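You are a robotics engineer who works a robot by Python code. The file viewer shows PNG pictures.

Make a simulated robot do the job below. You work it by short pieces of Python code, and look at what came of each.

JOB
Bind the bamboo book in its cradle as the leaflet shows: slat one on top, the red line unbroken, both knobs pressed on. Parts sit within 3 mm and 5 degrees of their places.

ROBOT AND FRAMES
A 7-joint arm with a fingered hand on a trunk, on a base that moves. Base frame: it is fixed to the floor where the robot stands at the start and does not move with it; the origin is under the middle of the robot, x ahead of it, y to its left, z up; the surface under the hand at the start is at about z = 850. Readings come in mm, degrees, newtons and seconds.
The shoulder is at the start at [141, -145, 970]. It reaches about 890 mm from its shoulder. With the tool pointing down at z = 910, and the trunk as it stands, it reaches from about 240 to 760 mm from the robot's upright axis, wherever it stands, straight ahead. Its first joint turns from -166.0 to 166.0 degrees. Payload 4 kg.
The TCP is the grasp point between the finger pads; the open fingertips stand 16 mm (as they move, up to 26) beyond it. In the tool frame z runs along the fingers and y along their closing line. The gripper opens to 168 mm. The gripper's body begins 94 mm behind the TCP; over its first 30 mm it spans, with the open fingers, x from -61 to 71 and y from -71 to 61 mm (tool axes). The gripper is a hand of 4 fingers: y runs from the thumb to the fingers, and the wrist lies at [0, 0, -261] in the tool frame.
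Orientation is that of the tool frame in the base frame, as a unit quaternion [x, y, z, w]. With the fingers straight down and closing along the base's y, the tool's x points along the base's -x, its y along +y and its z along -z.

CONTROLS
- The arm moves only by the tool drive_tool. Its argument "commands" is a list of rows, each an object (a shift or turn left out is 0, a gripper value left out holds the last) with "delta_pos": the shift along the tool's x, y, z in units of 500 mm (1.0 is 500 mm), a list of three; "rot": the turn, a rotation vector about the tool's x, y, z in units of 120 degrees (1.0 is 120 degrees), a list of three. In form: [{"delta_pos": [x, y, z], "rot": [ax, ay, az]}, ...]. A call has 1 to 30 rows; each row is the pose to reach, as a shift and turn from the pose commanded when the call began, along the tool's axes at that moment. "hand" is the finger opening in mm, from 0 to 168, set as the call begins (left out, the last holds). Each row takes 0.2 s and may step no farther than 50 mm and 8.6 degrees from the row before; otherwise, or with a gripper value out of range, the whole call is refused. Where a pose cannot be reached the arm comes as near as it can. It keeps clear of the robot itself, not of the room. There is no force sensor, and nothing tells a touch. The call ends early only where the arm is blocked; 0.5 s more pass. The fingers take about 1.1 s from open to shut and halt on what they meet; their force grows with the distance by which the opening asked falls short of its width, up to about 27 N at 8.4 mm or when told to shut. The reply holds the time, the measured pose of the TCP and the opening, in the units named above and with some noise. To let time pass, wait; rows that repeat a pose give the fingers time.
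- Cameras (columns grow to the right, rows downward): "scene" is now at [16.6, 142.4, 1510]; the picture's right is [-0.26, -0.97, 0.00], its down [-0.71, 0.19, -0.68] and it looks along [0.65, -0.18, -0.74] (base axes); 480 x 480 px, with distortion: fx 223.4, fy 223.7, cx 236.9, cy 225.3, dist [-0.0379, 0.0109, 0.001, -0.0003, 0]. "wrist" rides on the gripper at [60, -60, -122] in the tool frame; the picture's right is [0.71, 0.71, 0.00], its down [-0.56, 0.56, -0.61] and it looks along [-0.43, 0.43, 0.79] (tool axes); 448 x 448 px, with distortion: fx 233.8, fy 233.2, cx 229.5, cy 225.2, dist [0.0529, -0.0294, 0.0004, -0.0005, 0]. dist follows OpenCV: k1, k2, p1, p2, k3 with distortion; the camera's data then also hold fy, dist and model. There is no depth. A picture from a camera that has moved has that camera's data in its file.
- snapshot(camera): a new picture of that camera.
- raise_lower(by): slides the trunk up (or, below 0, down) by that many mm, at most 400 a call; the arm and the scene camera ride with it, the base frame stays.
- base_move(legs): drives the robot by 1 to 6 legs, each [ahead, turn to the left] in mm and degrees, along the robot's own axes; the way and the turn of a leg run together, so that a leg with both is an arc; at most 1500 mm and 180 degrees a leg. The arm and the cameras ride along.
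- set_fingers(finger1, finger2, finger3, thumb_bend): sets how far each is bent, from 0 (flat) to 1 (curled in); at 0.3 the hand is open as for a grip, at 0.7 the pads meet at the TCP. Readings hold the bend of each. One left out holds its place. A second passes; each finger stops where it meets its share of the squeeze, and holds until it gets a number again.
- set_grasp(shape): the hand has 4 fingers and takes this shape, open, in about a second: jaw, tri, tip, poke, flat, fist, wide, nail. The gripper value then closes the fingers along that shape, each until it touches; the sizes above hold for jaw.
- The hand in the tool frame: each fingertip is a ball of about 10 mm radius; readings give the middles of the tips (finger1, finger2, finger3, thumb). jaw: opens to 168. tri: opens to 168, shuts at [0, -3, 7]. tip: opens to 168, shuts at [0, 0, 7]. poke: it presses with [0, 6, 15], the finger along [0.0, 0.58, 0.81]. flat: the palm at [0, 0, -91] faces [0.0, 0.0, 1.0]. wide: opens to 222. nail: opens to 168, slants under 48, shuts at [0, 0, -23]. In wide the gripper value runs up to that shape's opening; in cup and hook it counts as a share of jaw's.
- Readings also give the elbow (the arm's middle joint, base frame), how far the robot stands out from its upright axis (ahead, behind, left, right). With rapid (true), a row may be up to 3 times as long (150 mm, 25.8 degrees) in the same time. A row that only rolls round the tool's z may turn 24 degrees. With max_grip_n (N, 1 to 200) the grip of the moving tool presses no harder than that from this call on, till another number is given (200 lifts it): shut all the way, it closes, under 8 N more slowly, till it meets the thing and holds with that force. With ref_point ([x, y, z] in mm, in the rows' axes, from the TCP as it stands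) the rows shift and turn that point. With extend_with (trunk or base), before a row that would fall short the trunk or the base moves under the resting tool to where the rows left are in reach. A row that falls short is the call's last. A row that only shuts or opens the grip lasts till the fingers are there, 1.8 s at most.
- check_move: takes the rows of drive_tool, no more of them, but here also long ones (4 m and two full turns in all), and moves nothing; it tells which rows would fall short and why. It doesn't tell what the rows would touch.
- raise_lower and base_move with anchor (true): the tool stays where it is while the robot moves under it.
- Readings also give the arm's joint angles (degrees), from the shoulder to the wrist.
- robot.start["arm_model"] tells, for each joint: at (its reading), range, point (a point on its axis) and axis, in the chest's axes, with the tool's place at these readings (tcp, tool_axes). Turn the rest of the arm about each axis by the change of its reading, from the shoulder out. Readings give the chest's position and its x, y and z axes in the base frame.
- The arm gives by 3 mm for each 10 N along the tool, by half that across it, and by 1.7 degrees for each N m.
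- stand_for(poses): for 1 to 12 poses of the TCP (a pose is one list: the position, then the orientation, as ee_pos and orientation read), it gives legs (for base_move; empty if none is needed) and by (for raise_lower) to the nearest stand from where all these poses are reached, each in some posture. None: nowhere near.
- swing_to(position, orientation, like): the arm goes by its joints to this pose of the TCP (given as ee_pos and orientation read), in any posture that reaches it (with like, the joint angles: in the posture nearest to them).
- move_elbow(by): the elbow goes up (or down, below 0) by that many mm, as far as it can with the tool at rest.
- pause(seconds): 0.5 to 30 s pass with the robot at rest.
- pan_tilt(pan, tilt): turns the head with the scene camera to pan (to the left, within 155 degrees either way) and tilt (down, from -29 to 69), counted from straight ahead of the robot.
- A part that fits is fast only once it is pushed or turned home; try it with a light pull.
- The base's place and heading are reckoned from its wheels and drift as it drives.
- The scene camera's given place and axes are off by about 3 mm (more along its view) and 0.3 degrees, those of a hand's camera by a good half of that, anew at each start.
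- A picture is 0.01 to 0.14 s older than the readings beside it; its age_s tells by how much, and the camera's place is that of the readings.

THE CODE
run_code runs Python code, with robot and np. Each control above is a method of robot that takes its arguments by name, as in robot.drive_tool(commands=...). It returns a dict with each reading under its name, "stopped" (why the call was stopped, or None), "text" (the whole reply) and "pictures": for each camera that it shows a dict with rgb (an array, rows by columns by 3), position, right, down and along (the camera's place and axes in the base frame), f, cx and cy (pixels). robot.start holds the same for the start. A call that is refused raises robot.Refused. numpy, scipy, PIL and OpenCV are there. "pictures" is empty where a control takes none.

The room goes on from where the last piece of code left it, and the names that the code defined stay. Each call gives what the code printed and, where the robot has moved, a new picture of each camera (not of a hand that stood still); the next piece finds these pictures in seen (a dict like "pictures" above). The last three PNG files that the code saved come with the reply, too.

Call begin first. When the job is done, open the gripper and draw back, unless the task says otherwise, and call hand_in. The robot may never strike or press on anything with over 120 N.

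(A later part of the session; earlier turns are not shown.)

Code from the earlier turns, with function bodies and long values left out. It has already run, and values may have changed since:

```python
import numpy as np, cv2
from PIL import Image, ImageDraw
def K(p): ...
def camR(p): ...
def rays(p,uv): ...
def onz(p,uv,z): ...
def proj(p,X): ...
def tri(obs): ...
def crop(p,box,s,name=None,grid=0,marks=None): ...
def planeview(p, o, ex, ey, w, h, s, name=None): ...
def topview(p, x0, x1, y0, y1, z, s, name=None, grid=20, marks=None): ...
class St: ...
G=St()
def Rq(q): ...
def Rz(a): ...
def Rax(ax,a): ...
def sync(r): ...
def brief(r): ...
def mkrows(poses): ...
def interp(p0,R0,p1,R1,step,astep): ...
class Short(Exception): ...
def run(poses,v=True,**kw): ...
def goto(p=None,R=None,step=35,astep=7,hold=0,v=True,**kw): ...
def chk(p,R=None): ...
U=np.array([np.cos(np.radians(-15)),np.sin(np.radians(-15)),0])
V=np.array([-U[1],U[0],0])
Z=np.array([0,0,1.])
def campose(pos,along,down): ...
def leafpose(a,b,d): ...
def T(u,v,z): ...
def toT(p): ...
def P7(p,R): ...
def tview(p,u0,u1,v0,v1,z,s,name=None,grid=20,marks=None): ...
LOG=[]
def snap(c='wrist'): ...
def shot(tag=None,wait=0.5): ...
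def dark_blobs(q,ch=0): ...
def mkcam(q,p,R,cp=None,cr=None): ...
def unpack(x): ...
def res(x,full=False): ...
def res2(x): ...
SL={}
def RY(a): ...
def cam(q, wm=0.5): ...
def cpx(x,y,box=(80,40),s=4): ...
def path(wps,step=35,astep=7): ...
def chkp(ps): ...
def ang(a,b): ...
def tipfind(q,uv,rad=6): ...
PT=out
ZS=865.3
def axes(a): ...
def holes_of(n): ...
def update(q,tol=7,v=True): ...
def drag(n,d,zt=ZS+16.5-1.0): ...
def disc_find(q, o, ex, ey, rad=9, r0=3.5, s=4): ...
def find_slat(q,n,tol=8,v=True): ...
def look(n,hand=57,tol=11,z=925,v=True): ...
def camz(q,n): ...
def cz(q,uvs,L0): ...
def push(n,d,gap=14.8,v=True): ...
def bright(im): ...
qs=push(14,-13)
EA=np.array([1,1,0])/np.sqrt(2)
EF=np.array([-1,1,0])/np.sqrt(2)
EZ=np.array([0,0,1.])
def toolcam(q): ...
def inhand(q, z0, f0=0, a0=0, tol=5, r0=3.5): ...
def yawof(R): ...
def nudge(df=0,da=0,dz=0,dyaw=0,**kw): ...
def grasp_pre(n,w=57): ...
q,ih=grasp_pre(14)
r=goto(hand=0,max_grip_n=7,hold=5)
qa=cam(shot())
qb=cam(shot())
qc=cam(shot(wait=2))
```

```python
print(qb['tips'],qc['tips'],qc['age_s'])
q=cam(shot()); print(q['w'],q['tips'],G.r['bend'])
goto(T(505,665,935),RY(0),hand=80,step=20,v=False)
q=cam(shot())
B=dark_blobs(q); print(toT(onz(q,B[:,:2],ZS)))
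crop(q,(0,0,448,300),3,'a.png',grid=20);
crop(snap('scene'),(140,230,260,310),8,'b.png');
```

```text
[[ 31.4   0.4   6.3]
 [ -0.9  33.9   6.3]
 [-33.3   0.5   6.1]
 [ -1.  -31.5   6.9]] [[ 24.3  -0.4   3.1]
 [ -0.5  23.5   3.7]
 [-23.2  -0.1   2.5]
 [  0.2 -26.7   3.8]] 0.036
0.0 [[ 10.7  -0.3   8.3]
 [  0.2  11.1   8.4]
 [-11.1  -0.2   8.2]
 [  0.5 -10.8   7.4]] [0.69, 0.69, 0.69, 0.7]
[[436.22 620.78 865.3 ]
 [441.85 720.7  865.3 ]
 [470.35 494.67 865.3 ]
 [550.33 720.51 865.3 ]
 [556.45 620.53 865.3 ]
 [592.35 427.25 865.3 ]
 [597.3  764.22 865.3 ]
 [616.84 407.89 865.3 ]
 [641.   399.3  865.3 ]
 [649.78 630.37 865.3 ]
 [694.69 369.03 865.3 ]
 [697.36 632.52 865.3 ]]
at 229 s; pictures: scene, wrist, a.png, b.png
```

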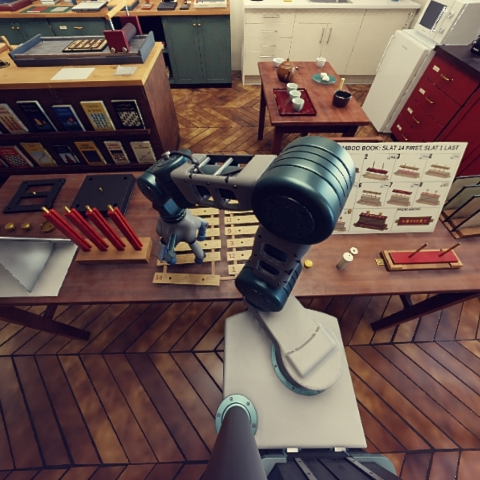

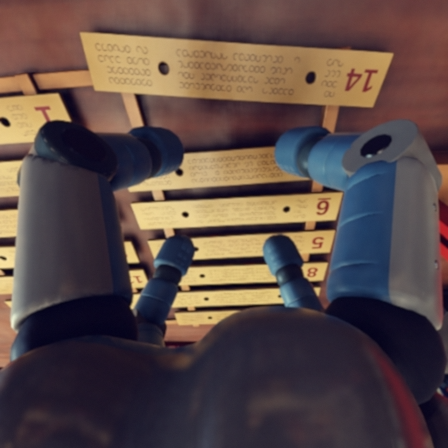

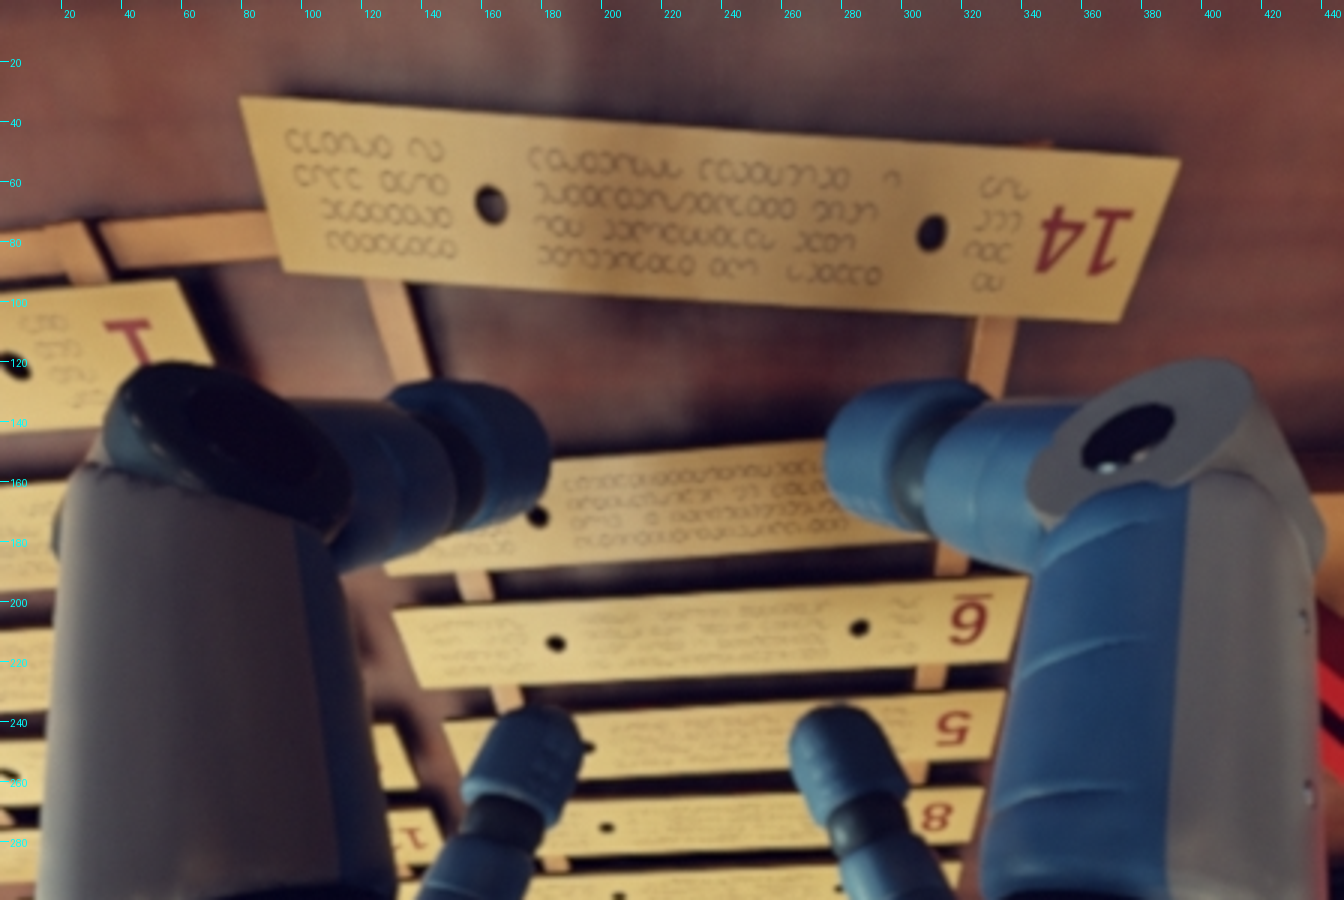

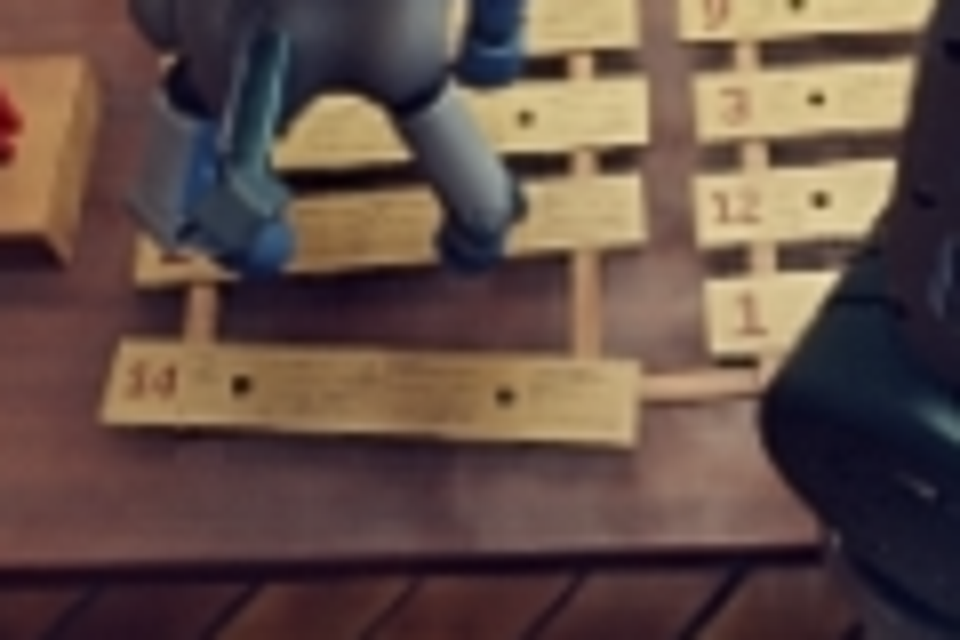

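```python
SL[14]=(np.array([439.0,670.7]),-3.2); print(find_slat(q,14))
c,a=SL[14]
print(chkp(path([(T(*c,900),RY(a)),(T(*c,870),RY(a))],20)))
q,ih=grasp_pre(14,60)
nudge(0,0,-(ih[2]-5.3),step=3.5,hold=1)
qa=cam(shot()); print(inhand(qa,5.3),toT(qa['ee']),qa['tips'],qa['J'])
crop(qa,(40,120,420,290),3,'a.png');
```

```text
slat 14 [439.08 670.8 ] moved [0.08 0.1 ] ang -3.22 (-3.20) L 100.03 r 3.63
True
every row is in reach
 pre [-0.94 -0.75 14.07  0.01] [1.57 3.38 0.05 1.66 3.31 0.14]
 pre [ 0.01  0.13 13.97 -0.08] [1.52 3.39 0.05 2.   3.42 0.05]
(array([-0.12, -0.46,  6.33, -0.09]), array([1.59, 3.29, 0.07, 1.98, 3.31, 0.06])) [440.   668.77 872.5 ] [[ 38.1   0.2   4.9]
 [  0.5  38.6   5.9]
 [-39.1   0.4   7.2]
 [ -0.1 -39.6   7.9]] [-42.3, -25.9, -9.4, 145.5, 0.1, 43.9, 25.7]
at 234 s; pictures: scene, wrist, a.png
```

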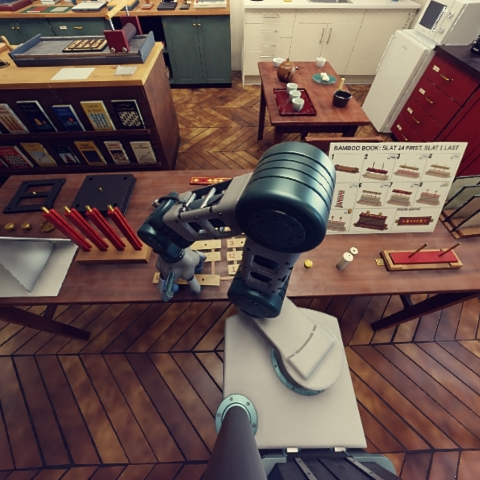

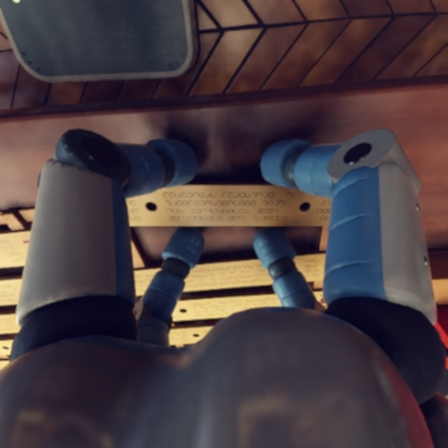

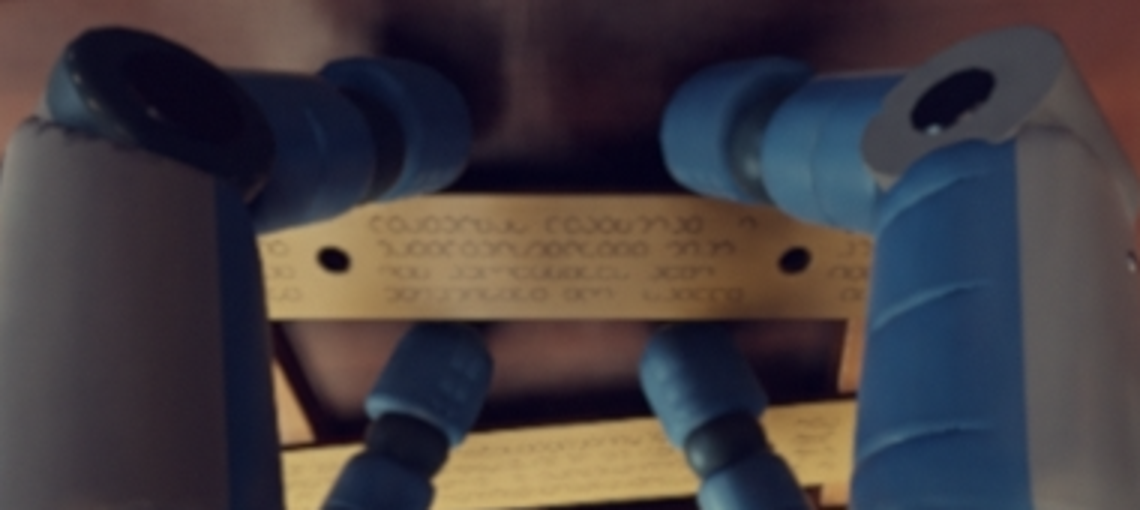

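```python
nudge(dz=-0.5)
r=goto(hand=0,max_grip_n=7,hold=5,v=False)
def rep(tag='',wait=0.5):
    q=cam(shot(wait=wait)); ih,info=inhand(q,5.5); t=q['tips']
    print(tag,G.r['t'],ih,'sc',info[[0,3]],'w',q['w'],'r',np.hypot(t[:,0],t[:,1]),'z',t[:,2]); return q,ih
rep('grip')
nudge(dz=3.5,step=3); rep('up')
nudge(df=18,dyaw=7,step=6); 
for i in range(10): q,ih=rep(i,1)
```

```text
grip 237.3 [-0.45  0.06  4.66  0.71] sc [1.48 1.79] w 48.8 r [33.8 32.6 33.4 33.2] z [6.5 6.1 6.1 5.3]
up 238.6 [-0.43  0.07  4.71  0.71] sc [1.38 1.43] w 48.8 r [33.8 32.6 33.4 33.2] z [6.5 6.1 6.1 5.3]
0 240.7 [-0.49  0.1   4.69  0.66] sc [1.54 1.53] w 49.1 r [33.8 32.6 33.4 33.2] z [6.5 6.1 6.1 5.3]
1 241.7 [-0.5   0.19  4.72  0.55] sc [1.52 1.51] w 48.8 r [33.8 32.6 32.1 33.2] z [6.5 6.1 7.3 5.3]
2 242.7 [-0.53  0.04  4.74  0.75] sc [1.49 1.49] w 48.5 r [33.8  32.6  32.61 33.2 ] z [6.5 6.1 7.1 5.3]
3 243.7 [-0.51 -0.03  4.77  0.84] sc [1.5  1.53] w 48.9 r [33.8 32.6 33.4 33.2] z [6.5 6.1 5.3 5.3]
4 244.7 [-0.48 -0.03  4.82  0.8 ] sc [1.48 1.51] w 48.5 r [33.8 32.6 33.4 33.2] z [6.5 6.1 5.3 5.3]
5 245.7 [-0.49 -0.05  4.82  0.81] sc [1.51 1.5 ] w 48.5 r [33.8 32.6 33.4 33.2] z [6.5 6.1 5.3 5.3]
6 246.7 [-0.47 -0.04  4.81  0.77] sc [1.5 1.5] w 48.9 r [33.8 32.6 33.4 33.2] z [6.5 6.1 5.3 5.3]
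7 247.7 [-0.47  0.02  4.59  0.71] sc [1.54 1.54] w 49.3 r [33.2 32.6 33.4 33.2] z [5.4 6.1 5.3 5.3]
8 248.7 [-0.5   0.01  4.53  0.72] sc [1.52 1.54] w 49.4 r [32.9 32.6 33.4 33.2] z [5.4 6.1 5.3 5.3]
9 249.7 [-0.39 -0.1   4.73  0.82] sc [1.49 1.57] w 49.2 r [32.9 32.6 33.4 33.2] z [5.4 6.1 5.3 5.3]
at 250 s; pictures: scene, wrist
```

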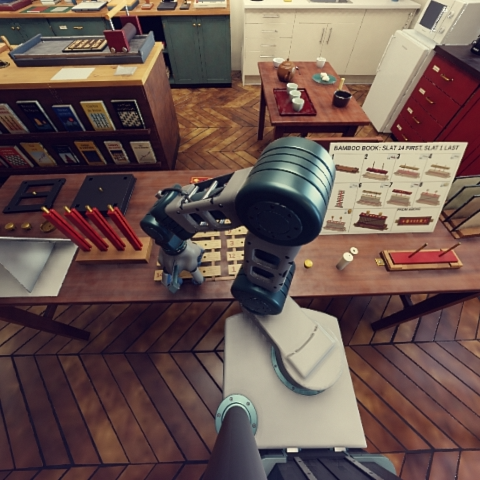

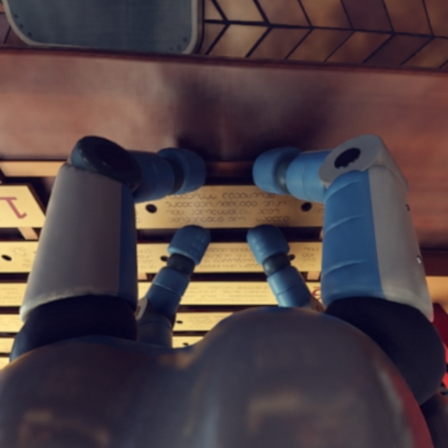

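```python
for i in range(3):
    nudge(dz=12,step=12); rep('hi',1)
    nudge(dz=-12,step=12); rep('lo',1)
nudge(dz=10,step=10)
for i in range(5): rep('hold',2)
nudge(dz=20,step=10)
for i in range(3): rep('hold2',2)
```

```text
hi 251.4 [-0.37 -0.02  4.78  0.82] sc [0.82 0.88] w 49.1 r [32.9 32.6 31.8 33.2] z [5.4 6.1 6.1 5.3]
lo 253.1 [-0.36  0.1   4.69  0.42] sc [1.51 1.53] w 49.5 r [32.8 32.6 33.6 33.2] z [4.7 6.1 6.5 5.3]
hi 254.8 [-0.35  0.16  4.55  0.63] sc [0.85 0.87] w 49.7 r [32.6 32.6 32.8 33.2] z [4.2 6.1 5.3 5.3]
lo 256.5 [-0.38 -0.02  4.86  0.67] sc [1.5  1.57] w 49.0 r [32.71 32.6  33.1  33.2 ] z [6.1 6.1 5.6 5.3]
hi 258.2 [-0.32  0.03  4.84  0.66] sc [0.8  0.82] w 48.9 r [32.8 32.6 33.1 33.2] z [6.2 6.1 5.6 5.3]
lo 259.9 [-0.4   0.02  4.87  0.64] sc [1.49 1.51] w 49.1 r [32.8 32.6 32.6 33.2] z [6.2 6.1 5.8 5.3]
hold 262.6 [-0.35 -0.04  5.07  0.61] sc [0.91 0.85] w 48.9 r [32.8 32.6 32.3 33.2] z [6.2 6.1 6.3 5.3]
hold 264.6 [-0.51  0.07  4.95  0.63] sc [0.91 0.83] w 49.0 r [32.8 32.6 32.3 33.2] z [6.2 6.1 6.3 5.3]
hold 266.6 [-0.47 -0.03  5.11  0.79] sc [0.96 0.86] w 48.9 r [32.8 32.6 32.3 33.2] z [6.2 6.1 6.3 5.3]
hold 268.6 [-0.38 -0.07  5.12  1.01] sc [0.97 0.85] w 49.1 r [32.8 32.6 32.3 33.2] z [6.2 6.1 6.3 5.3]
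hold 270.6 [-0.52 -0.07  5.15  0.83] sc [0.99 0.82] w 48.9 r [32.8 32.6 32.3 33.2] z [6.2 6.1 6.3 5.3]
hold2 273.5 [-0.5  -0.01  5.22  0.82] sc [0.86 0.79] w 48.9 r [32.8 32.6 32.3 33.2] z [6.1 6.1 6.3 5.3]
hold2 275.5 [-0.43  0.01  5.27  0.81] sc [0.84 0.74] w 48.8 r [32.8 32.6 32.3 33.2] z [6.1 6.1 6.3 5.3]
hold2 277.5 [-0.53 -0.02  5.22  0.87] sc [0.87 0.75] w 49.0 r [32.8 32.6 32.3 33.2] z [6.1 6.1 6.3 5.3]
at 277 s; pictures: scene, wrist
```

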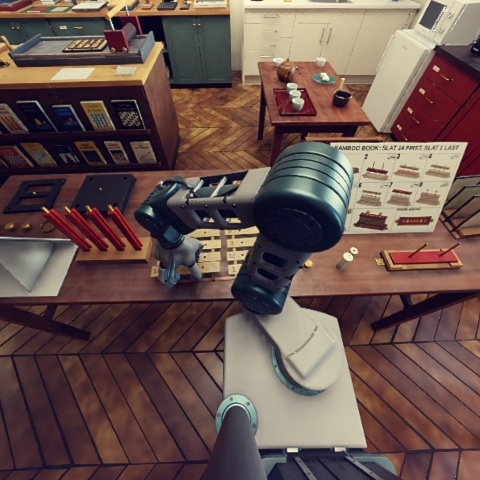

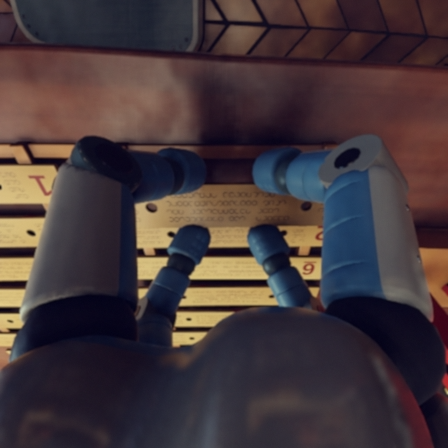

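```python
goto(T(500,660,945),RY(2),step=12,v=False); rep('a')
goto(T(560,600,1000),RY(1),step=20,v=False); rep('b')
run(path([(T(600,400,1100),RY(1)),(T(580,220,1100),RY(1)),(T(560,0,1050),RY(1)),(T(541,-72.5,1000),RY(1))],22)); 
q,ih=rep('c')
crop(q,(60,40,400,300),3.5,'a.png',grid=20,marks=proj(q,PT));
```

```text
a 279.5 [-0.7   0.26  2.41  0.52] sc [0.16 0.41] w 48.4 r [32.8 32.6 32.3 33.2] z [6.1 6.1 6.3 5.3]
b 281.7 [-4.85 -1.64 -1.17 -1.68] sc [-0.15 -0.  ] w 0.1 r [13.9  11.3  11.02 10.34] z [8.1 7.7 7.9 8.9]
t 289.9 ee [505.5, -210.6, 1000.5] err [ 1.7  -0.55  0.5 ] rerr [0.16 0.04 0.02] w 0.1 J [59.6, -8.0, 9.9, 95.5, -0.2, 74.8, -97.8] stopped None
c 290.4 [0.07 2.54 1.49 3.2 ] sc [-0.01 -0.03] w 0.1 r [10.81  9.1  10.83  8.8 ] z [7.9 8.1 8.1 8.3]
at 290 s; pictures: scene, wrist, a.png
```

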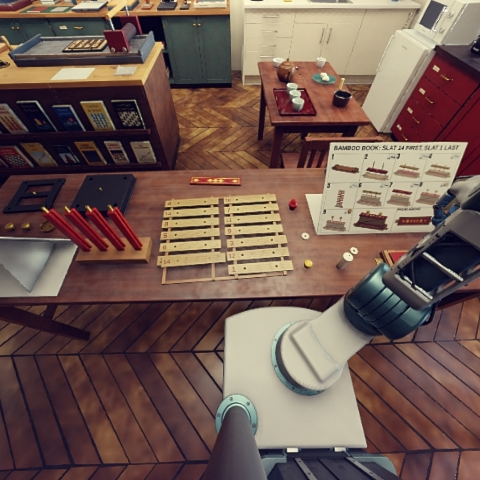

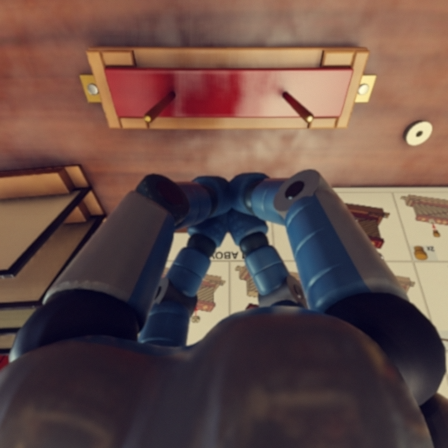

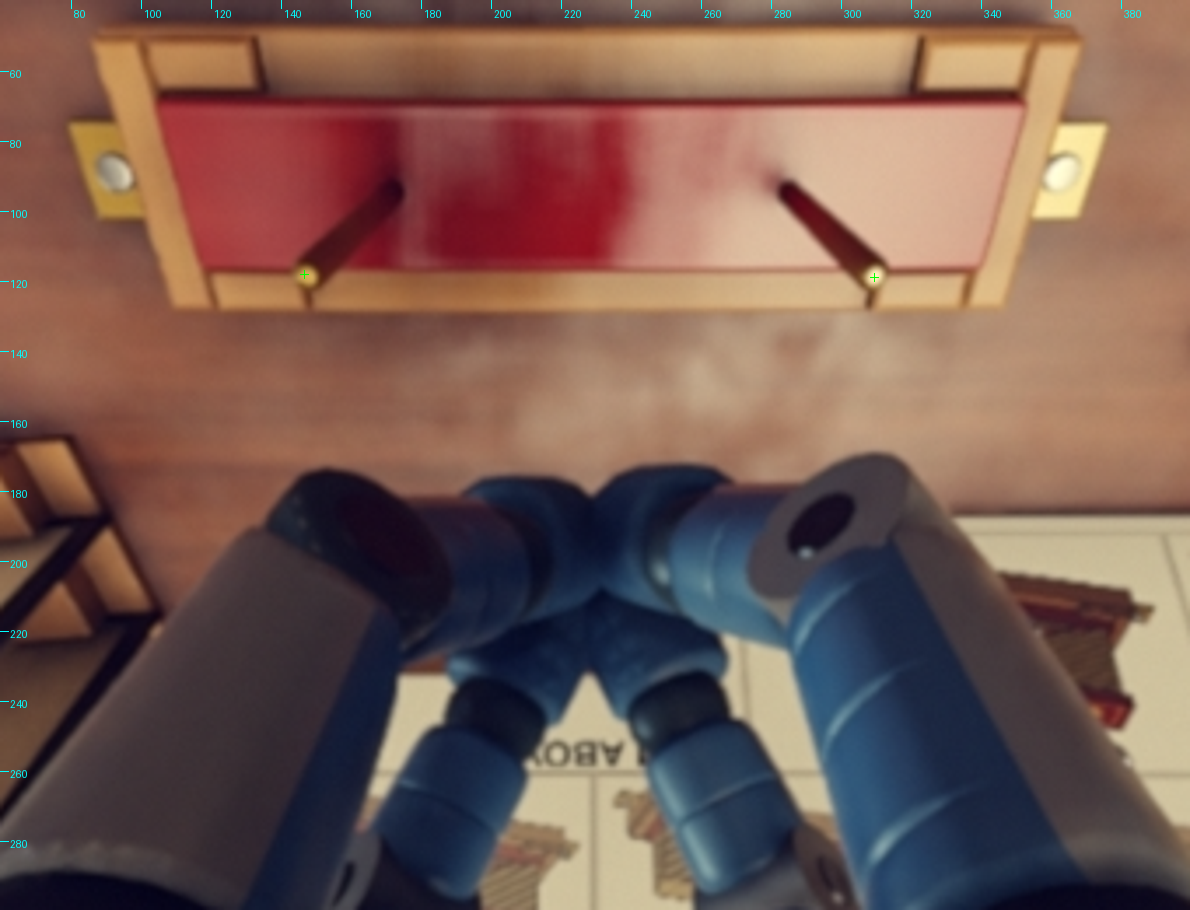

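```python
Image.fromarray(np.vstack([bright(crop(x,(90,130,370,270),4.5)) for x in (LOG[-4],LOG[-3])])).save('a.png')
crop(LOG[-2],(0,0,448,300),3,'b.png');
crop(snap('scene'),(140,210,260,300),8,'c.png');
```

```text
at 290 s; pictures: a.png, b.png, c.png
```

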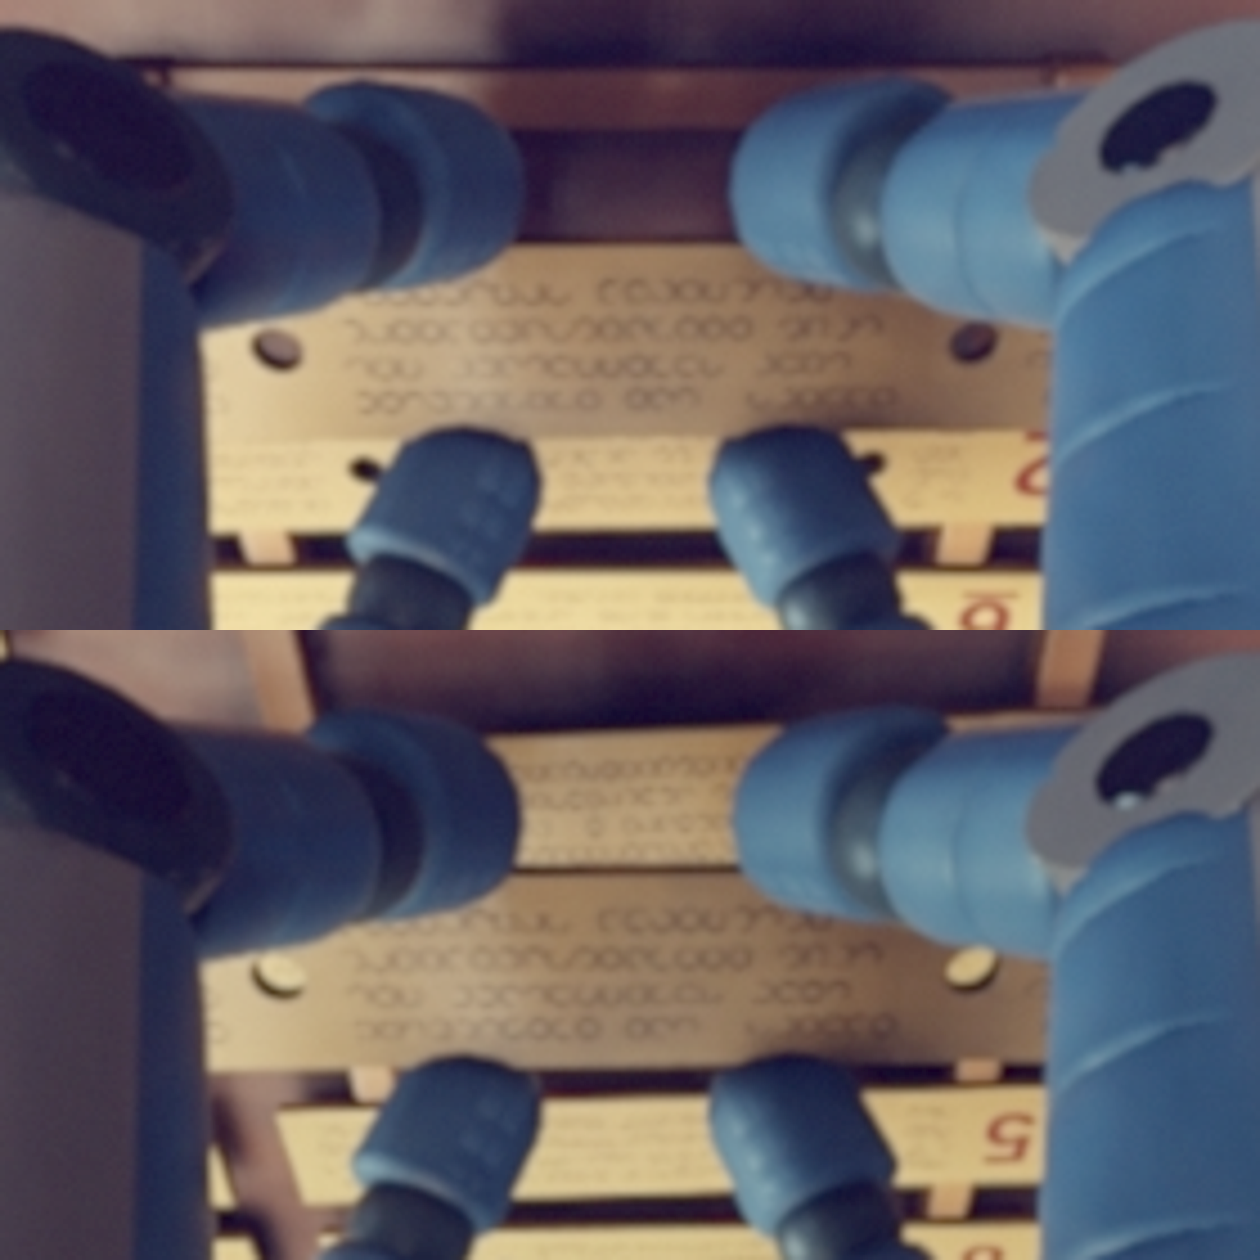

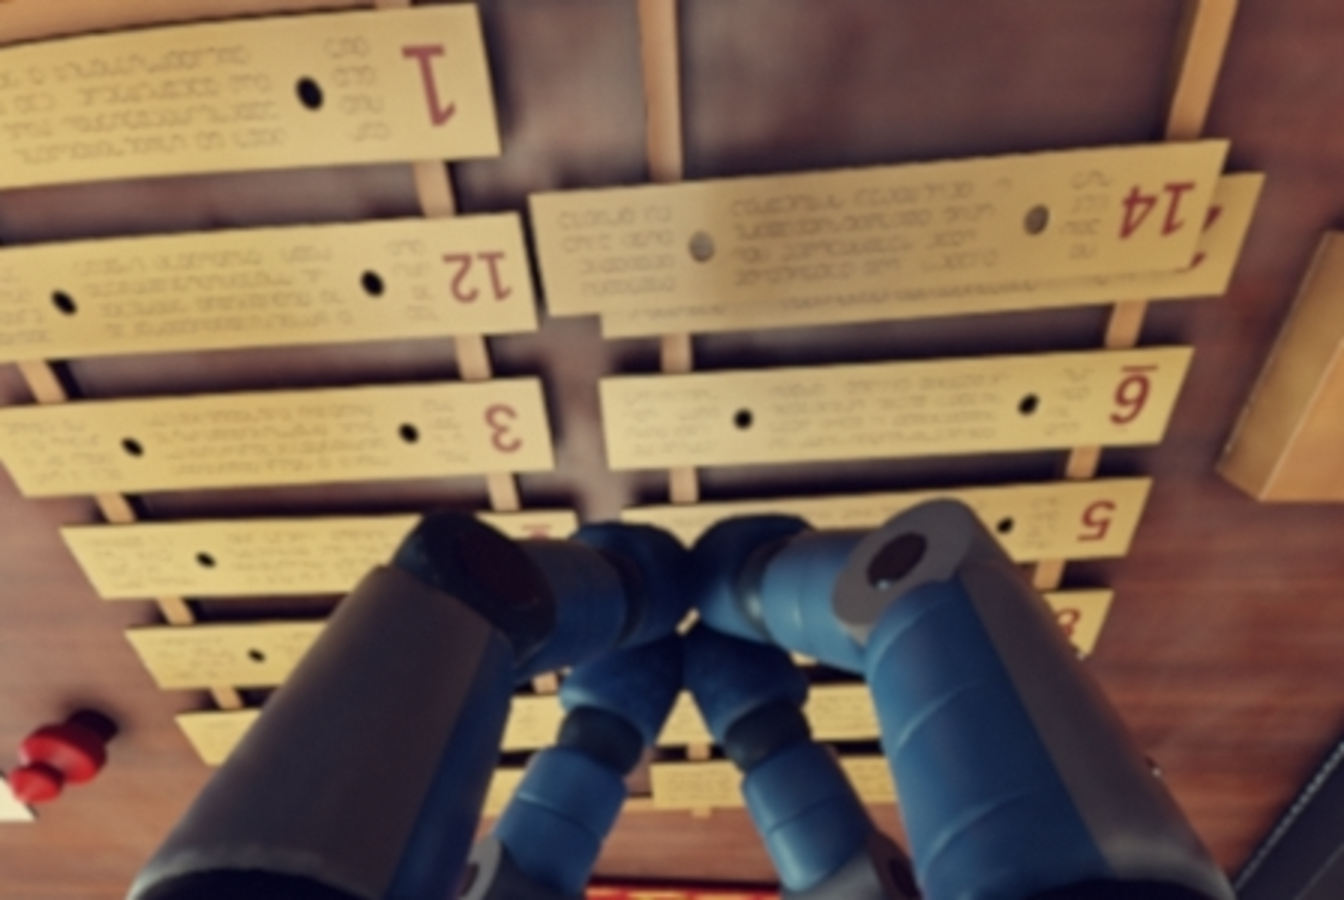

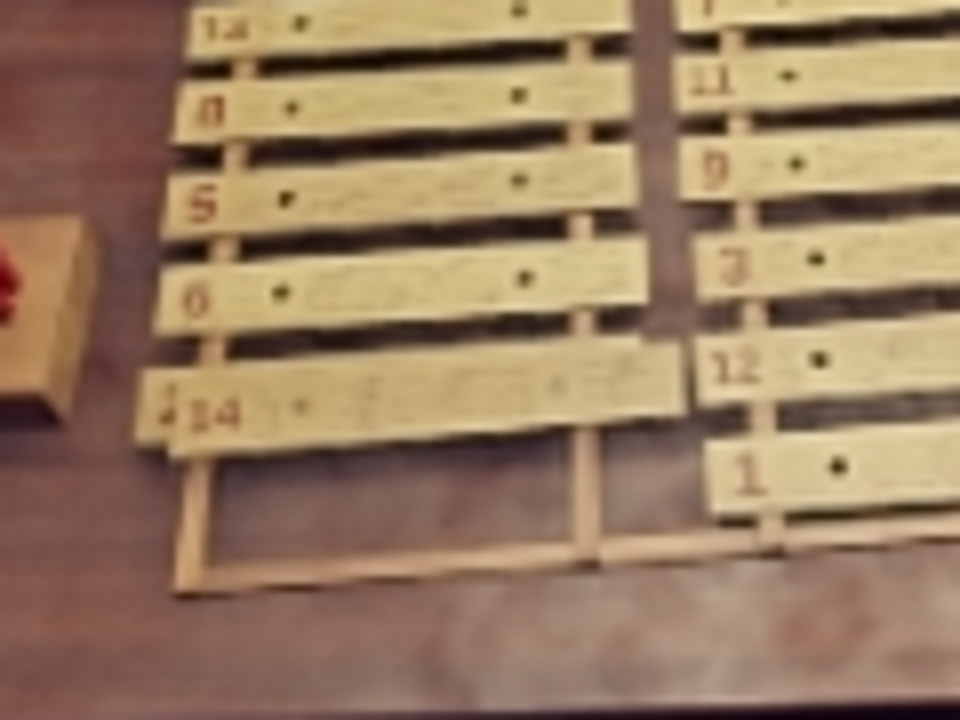

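```python
goto(T(560,0,1050),RY(0),hand=110,v=False)
run(path([(T(580,220,1100),RY(0)),(T(600,400,1100),RY(0)),(T(560,620,1000),RY(4))],28),v=False)
goto(T(556,657,915),RY(4),step=25,v=False); qa=cam(shot())
goto(T(470,657,915),RY(4),step=25,v=False); qb=cam(shot())
crop(qa,(40,30,420,230),3.5,'a.png',grid=20);crop(qb,(100,100,360,300),5,'b.png',grid=20);
```

```text
at 300 s; pictures: scene, wrist, a.png, b.png
```

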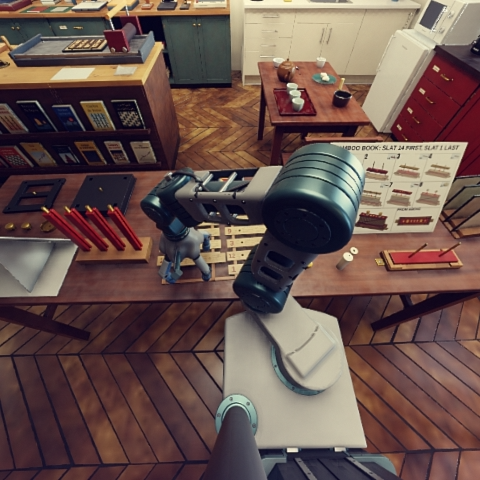

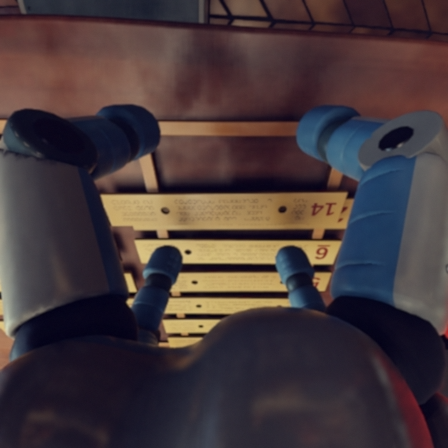

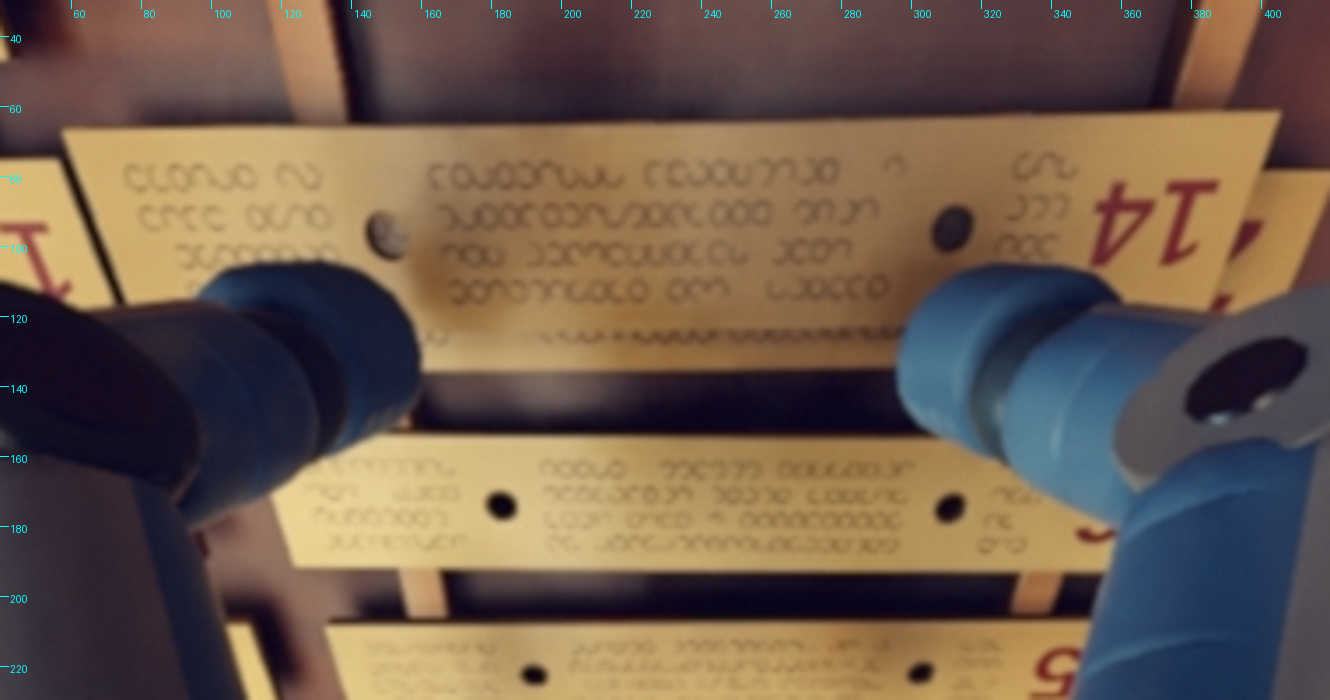

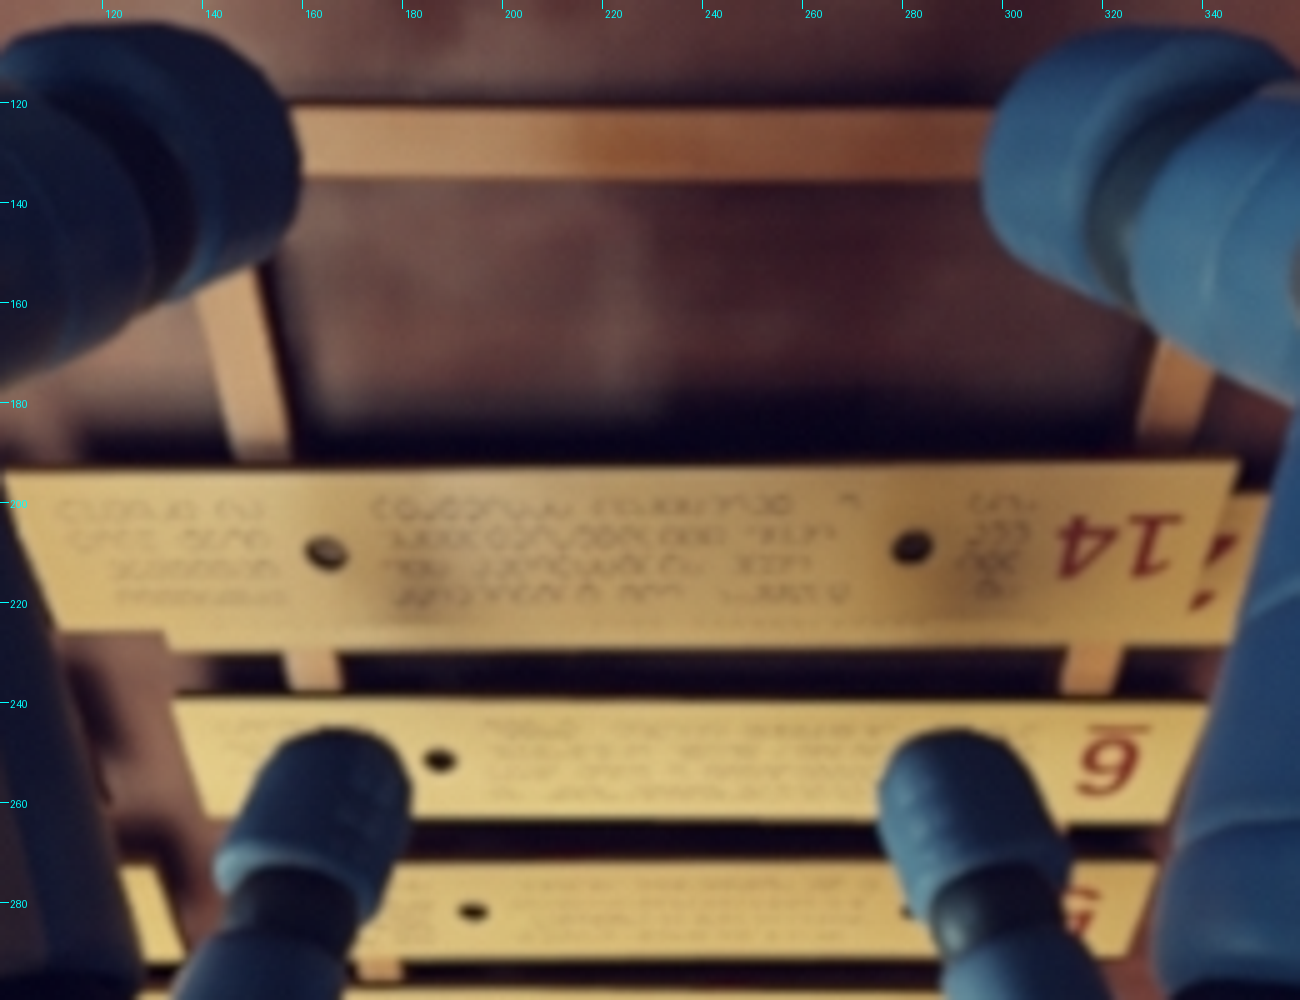

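```python
A=lambda x,y:cpx(x,y,(40,30),3.5); Bq=lambda x,y:cpx(x,y,(100,100),5)
for n,(pa,pb_) in dict(h14R=((388,234),(326,553)),h14L=((952,228),(912,548)),c14R=((62,129),(3,470)),c14L=((1281,111),(1243,461)),h6R=((501,505),(439,761))).items():
    X,e=tri([(qa,A(*pa)),(qb,Bq(*pb_))]); print(n,toT(X),np.round(e,2))
def zfrom(q,uvs,L0):
    P_=onz(q,uvs,ZS); L=np.linalg.norm(P_[0]-P_[1]); P_=q['position']+(P_-q['position'])*L0/L; return toT(P_.mean(0)),ang(*toT(P_))
print('14 corners',zfrom(qa,[A(1281,111),A(62,129)],200),zfrom(qb,[Bq(1243,461),Bq(3,470)],200))
print('14 holes',zfrom(qa,[A(952,228),A(388,234)],100))
print('6 holes',zfrom(qa,[A(950,508),A(501,505)],100),zfrom(qa,[A(920,673),A(534,675)],100))
```

```text
h14R [503.57 604.43 870.13] [0.22 0.16]
h14L [495.72 704.11 869.84] [0.02 0.02]
c14R [492.23 552.96 868.46] [1.11 0.78]
c14L [475.62 753.31 869.49] [0.31 0.22]
h6R [556.34 620.68 865.95] [0.02 0.02]
14 corners (array([483.84, 653.02, 870.22]), np.float64(4.720769937915836)) (array([483.57, 653.85, 869.42]), np.float64(4.512520930000596))
14 holes (array([499.68, 654.31, 869.77]), np.float64(4.53023651976276))
6 holes (array([552.94, 670.7 , 866.66]), np.float64(3.4921487830898843)) (array([599.95, 676.45, 866.21]), np.float64(4.351370834914311))
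at 300 s; pictures: none, as the robot has not moved
```

```python
c=np.array([499.7,654.3]); a=4.5; f=axes(a)[0]
p0=c+(16+10-26.2)*f; z=869.6+6.3+7
goto(T(*p0,905),RY(a),hand=55,step=20,hold=2,v=False)
goto(T(*p0,z),step=5,hold=1,v=False); qa=cam(shot())
goto(T(*(p0-33*f),z),step=2.5,v=False); qb=cam(shot())
goto(T(*(p0-31*f),905),step=8,v=False)
SL[14]=(c-27*f,a)
q,ok=look(14,tol=14)
Image.fromarray(np.vstack([bright(crop(x,(40,120,420,290),3)) for x in (qa,qb)])).save('a.png')
```

```text
slat 14 [473.27 651.73] moved [ 0.49 -0.45] ang 5.13 (4.50) L 101.15 r 3.52
at 310 s; pictures: scene, wrist, a.png
```

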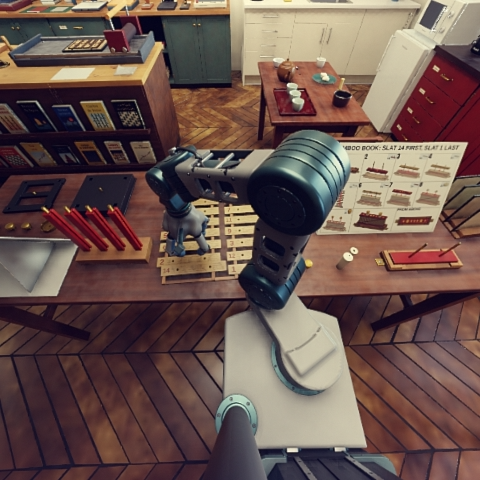

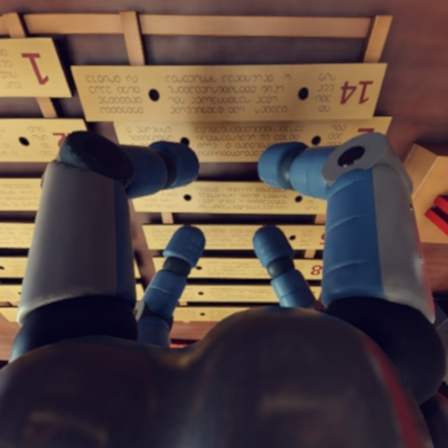

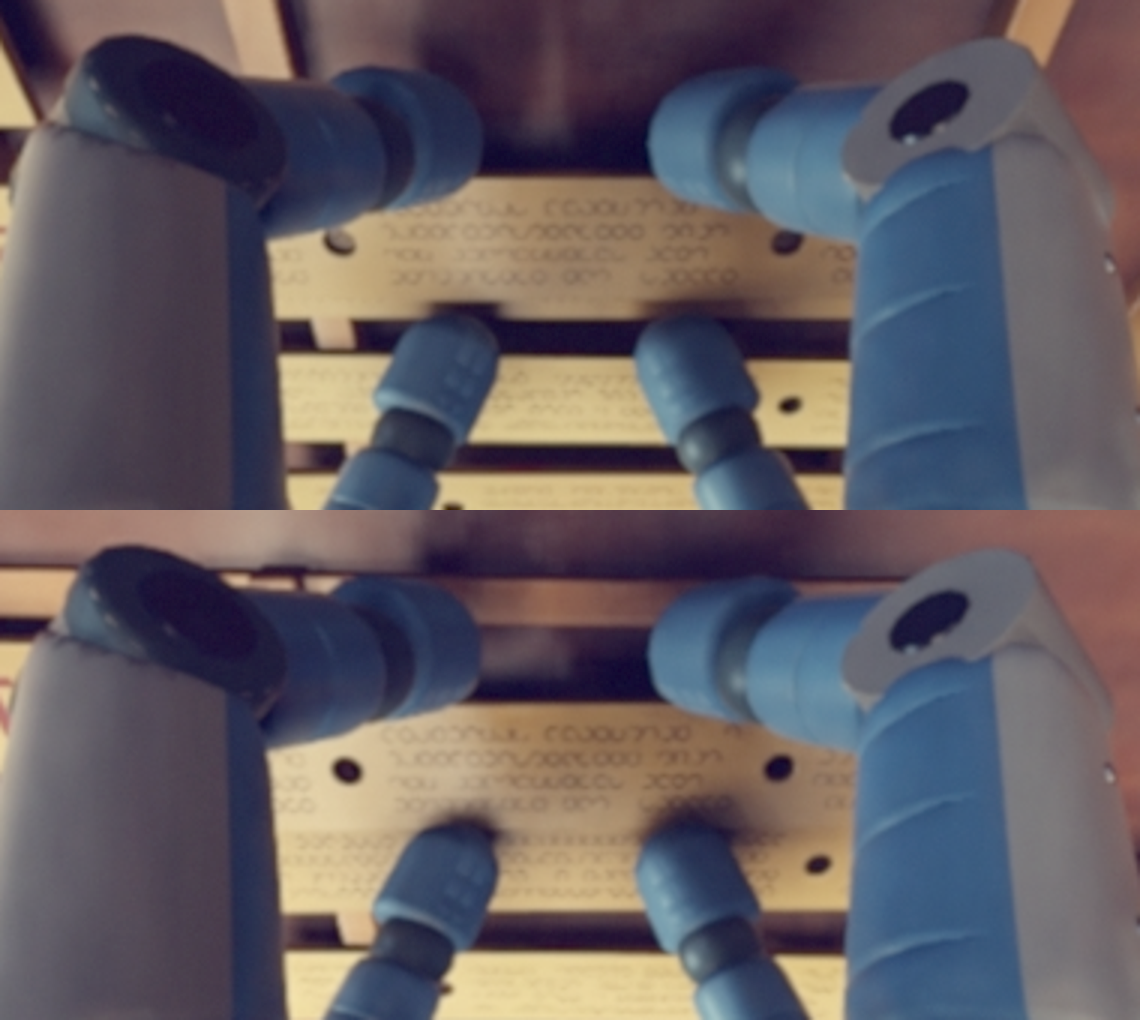

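```python
print(find_slat(q,6)); 
c,a=SL[14]; f=axes(a)[0]
p0=c+(16+9-26.2)*f; z=882.6
goto(T(*p0,900),RY(a),hand=55,step=20,v=False)
goto(T(*p0,z),step=5,hold=1,v=False)
goto(T(*(p0-12*f),z),step=6,v=False); qa=cam(shot())
goto(T(*(p0-12*f),905),step=8,v=False)
SL[14]=(c-4*f,a)
q,ok=look(14,tol=10)
c,a=SL[14]
qs=drag(14,-18,zt=879.3)
for x in qs: print(toT(x['ee']-x['cp']),x['tips'].tolist())
SL[14]=(c-9*f,a)
q,ok=look(14,tol=14)
Image.fromarray(np.vstack([bright(crop(x,(40,130,420,260),3)) for x in qs])).save('a.png')
```

```text
slat 6 [553.8  670.98] moved [-0.3   1.08] ang 3.69 (3.66) L 100.00 r 3.14
True
 slat 14 [471.3  651.28] moved [ 2.01 -0.09] ang 4.65 (5.13) L 100.17 r 3.49
[1.55 1.55 0.7 ] [[16.3, -0.4, 5.3], [-0.5, 16.8, 5.6], [-17.2, 0.5, 6.6], [-0.4, -16.1, 6.7]]
[ 2.06 -0.39  3.1 ] [[16.3, -0.4, 5.3], [-0.5, 16.8, 5.6], [-15.6, 0.0, 6.1], [0.2, -16.4, 5.4]]
[1.57 1.1  2.7 ] [[16.0, -0.5, 6.6], [-0.5, 16.8, 5.6], [-16.5, 0.3, 7.0], [-0.2, -16.0, 7.2]]
 slat 14 [471.75 650.67] moved [9.42 0.19] ang 4.73 (4.65) L 100.16 r 3.44
at 324 s; pictures: scene, wrist, a.png
```

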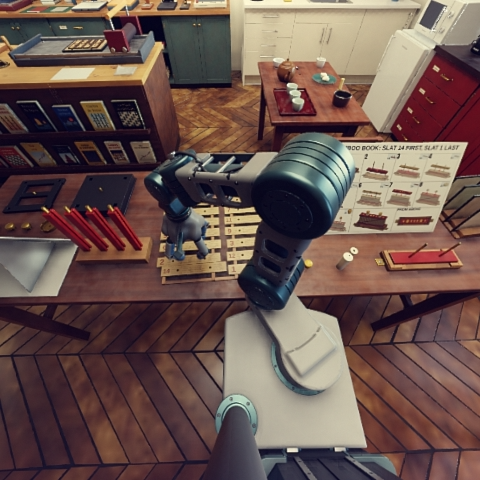

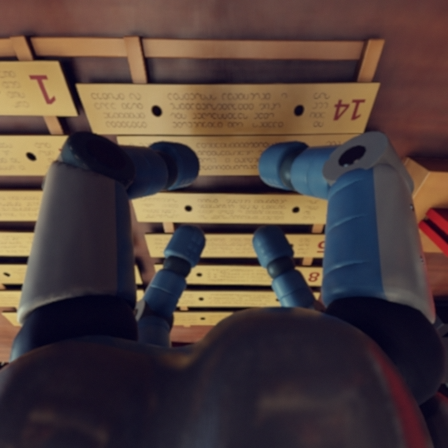

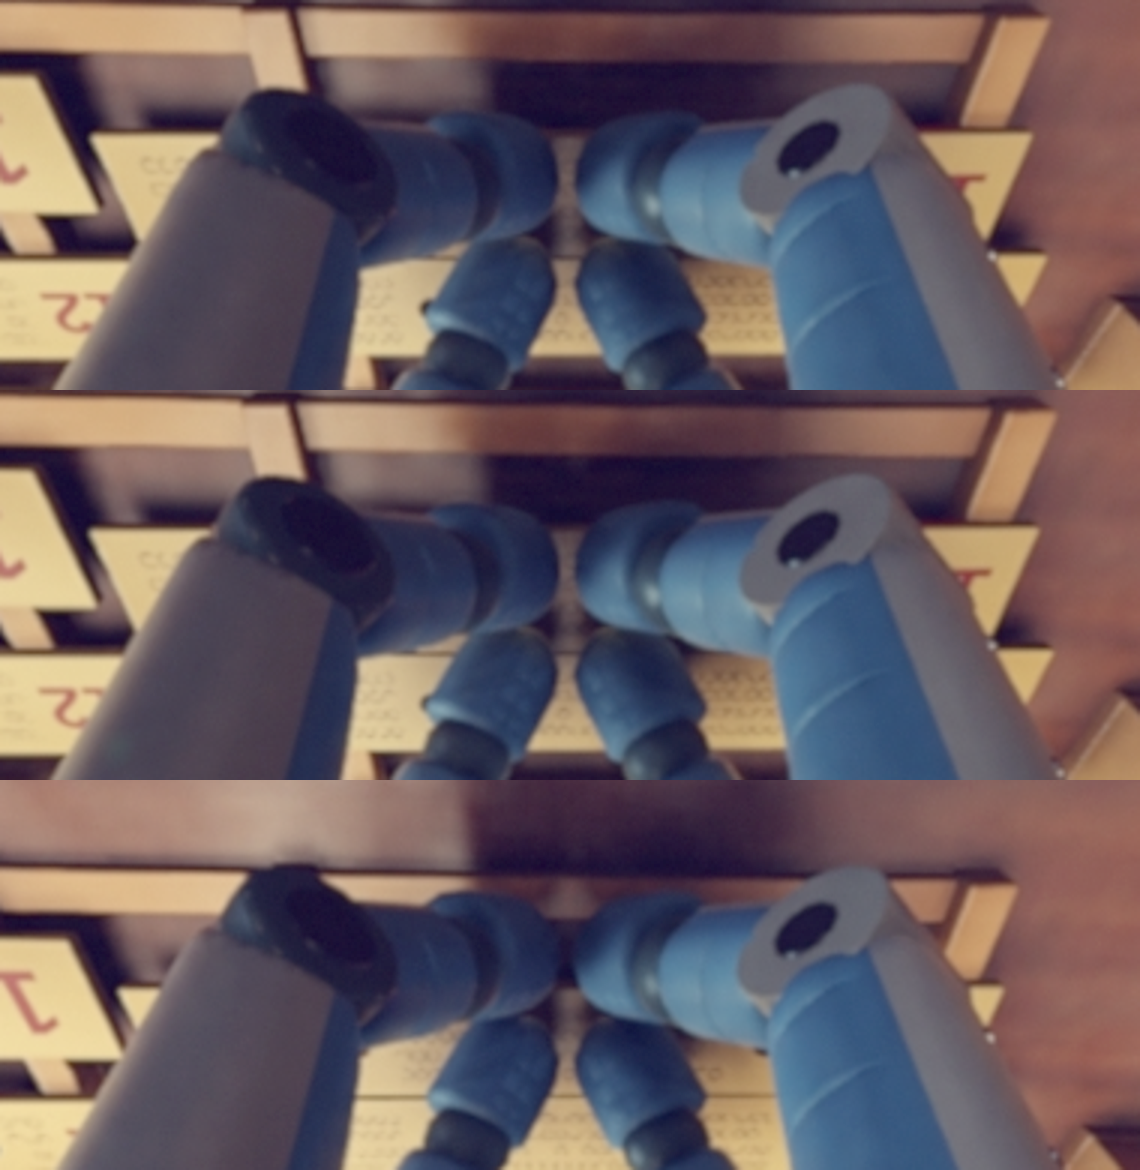

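```python
c,a=SL[14]; f=axes(a)[0]
goto(T(*(c+30*f),950),RY(a+45),v=False)
r=robot.set_grasp(shape='tip')
goto(T(*(c+1*f),900),RY(a+45),hand=81,step=15,hold=4,v=False)
goto(T(*(c+1*f),886),step=5,v=False)
q=cam(shot()); print(q['tips'],toT(q['ee']-q['cp']))
tipw=q['ee']+q['tips']@q['Rm'].T; print(toT(tipw),holes_of(14))
crop(q,(0,0,448,330),3,'a.png',marks=proj(q,[T(*h,ZS) for h in holes_of(14)]));
```

```text
[[ 123.9    0.4  -12.8]
 [   0.4   50.3    6.6]
 [-124.7    0.3  -13.4]
 [  -0.5  -49.9    7.3]] [ 2.47 -0.6   0.  ]
[[351.7  640.18 898.58]
 [470.64 700.26 879.51]
 [599.44 660.82 899.63]
 [479.9  600.48 878.59]] [[467.63 700.5 ]
 [475.88 600.84]]
at 330 s; pictures: scene, wrist, a.png
```

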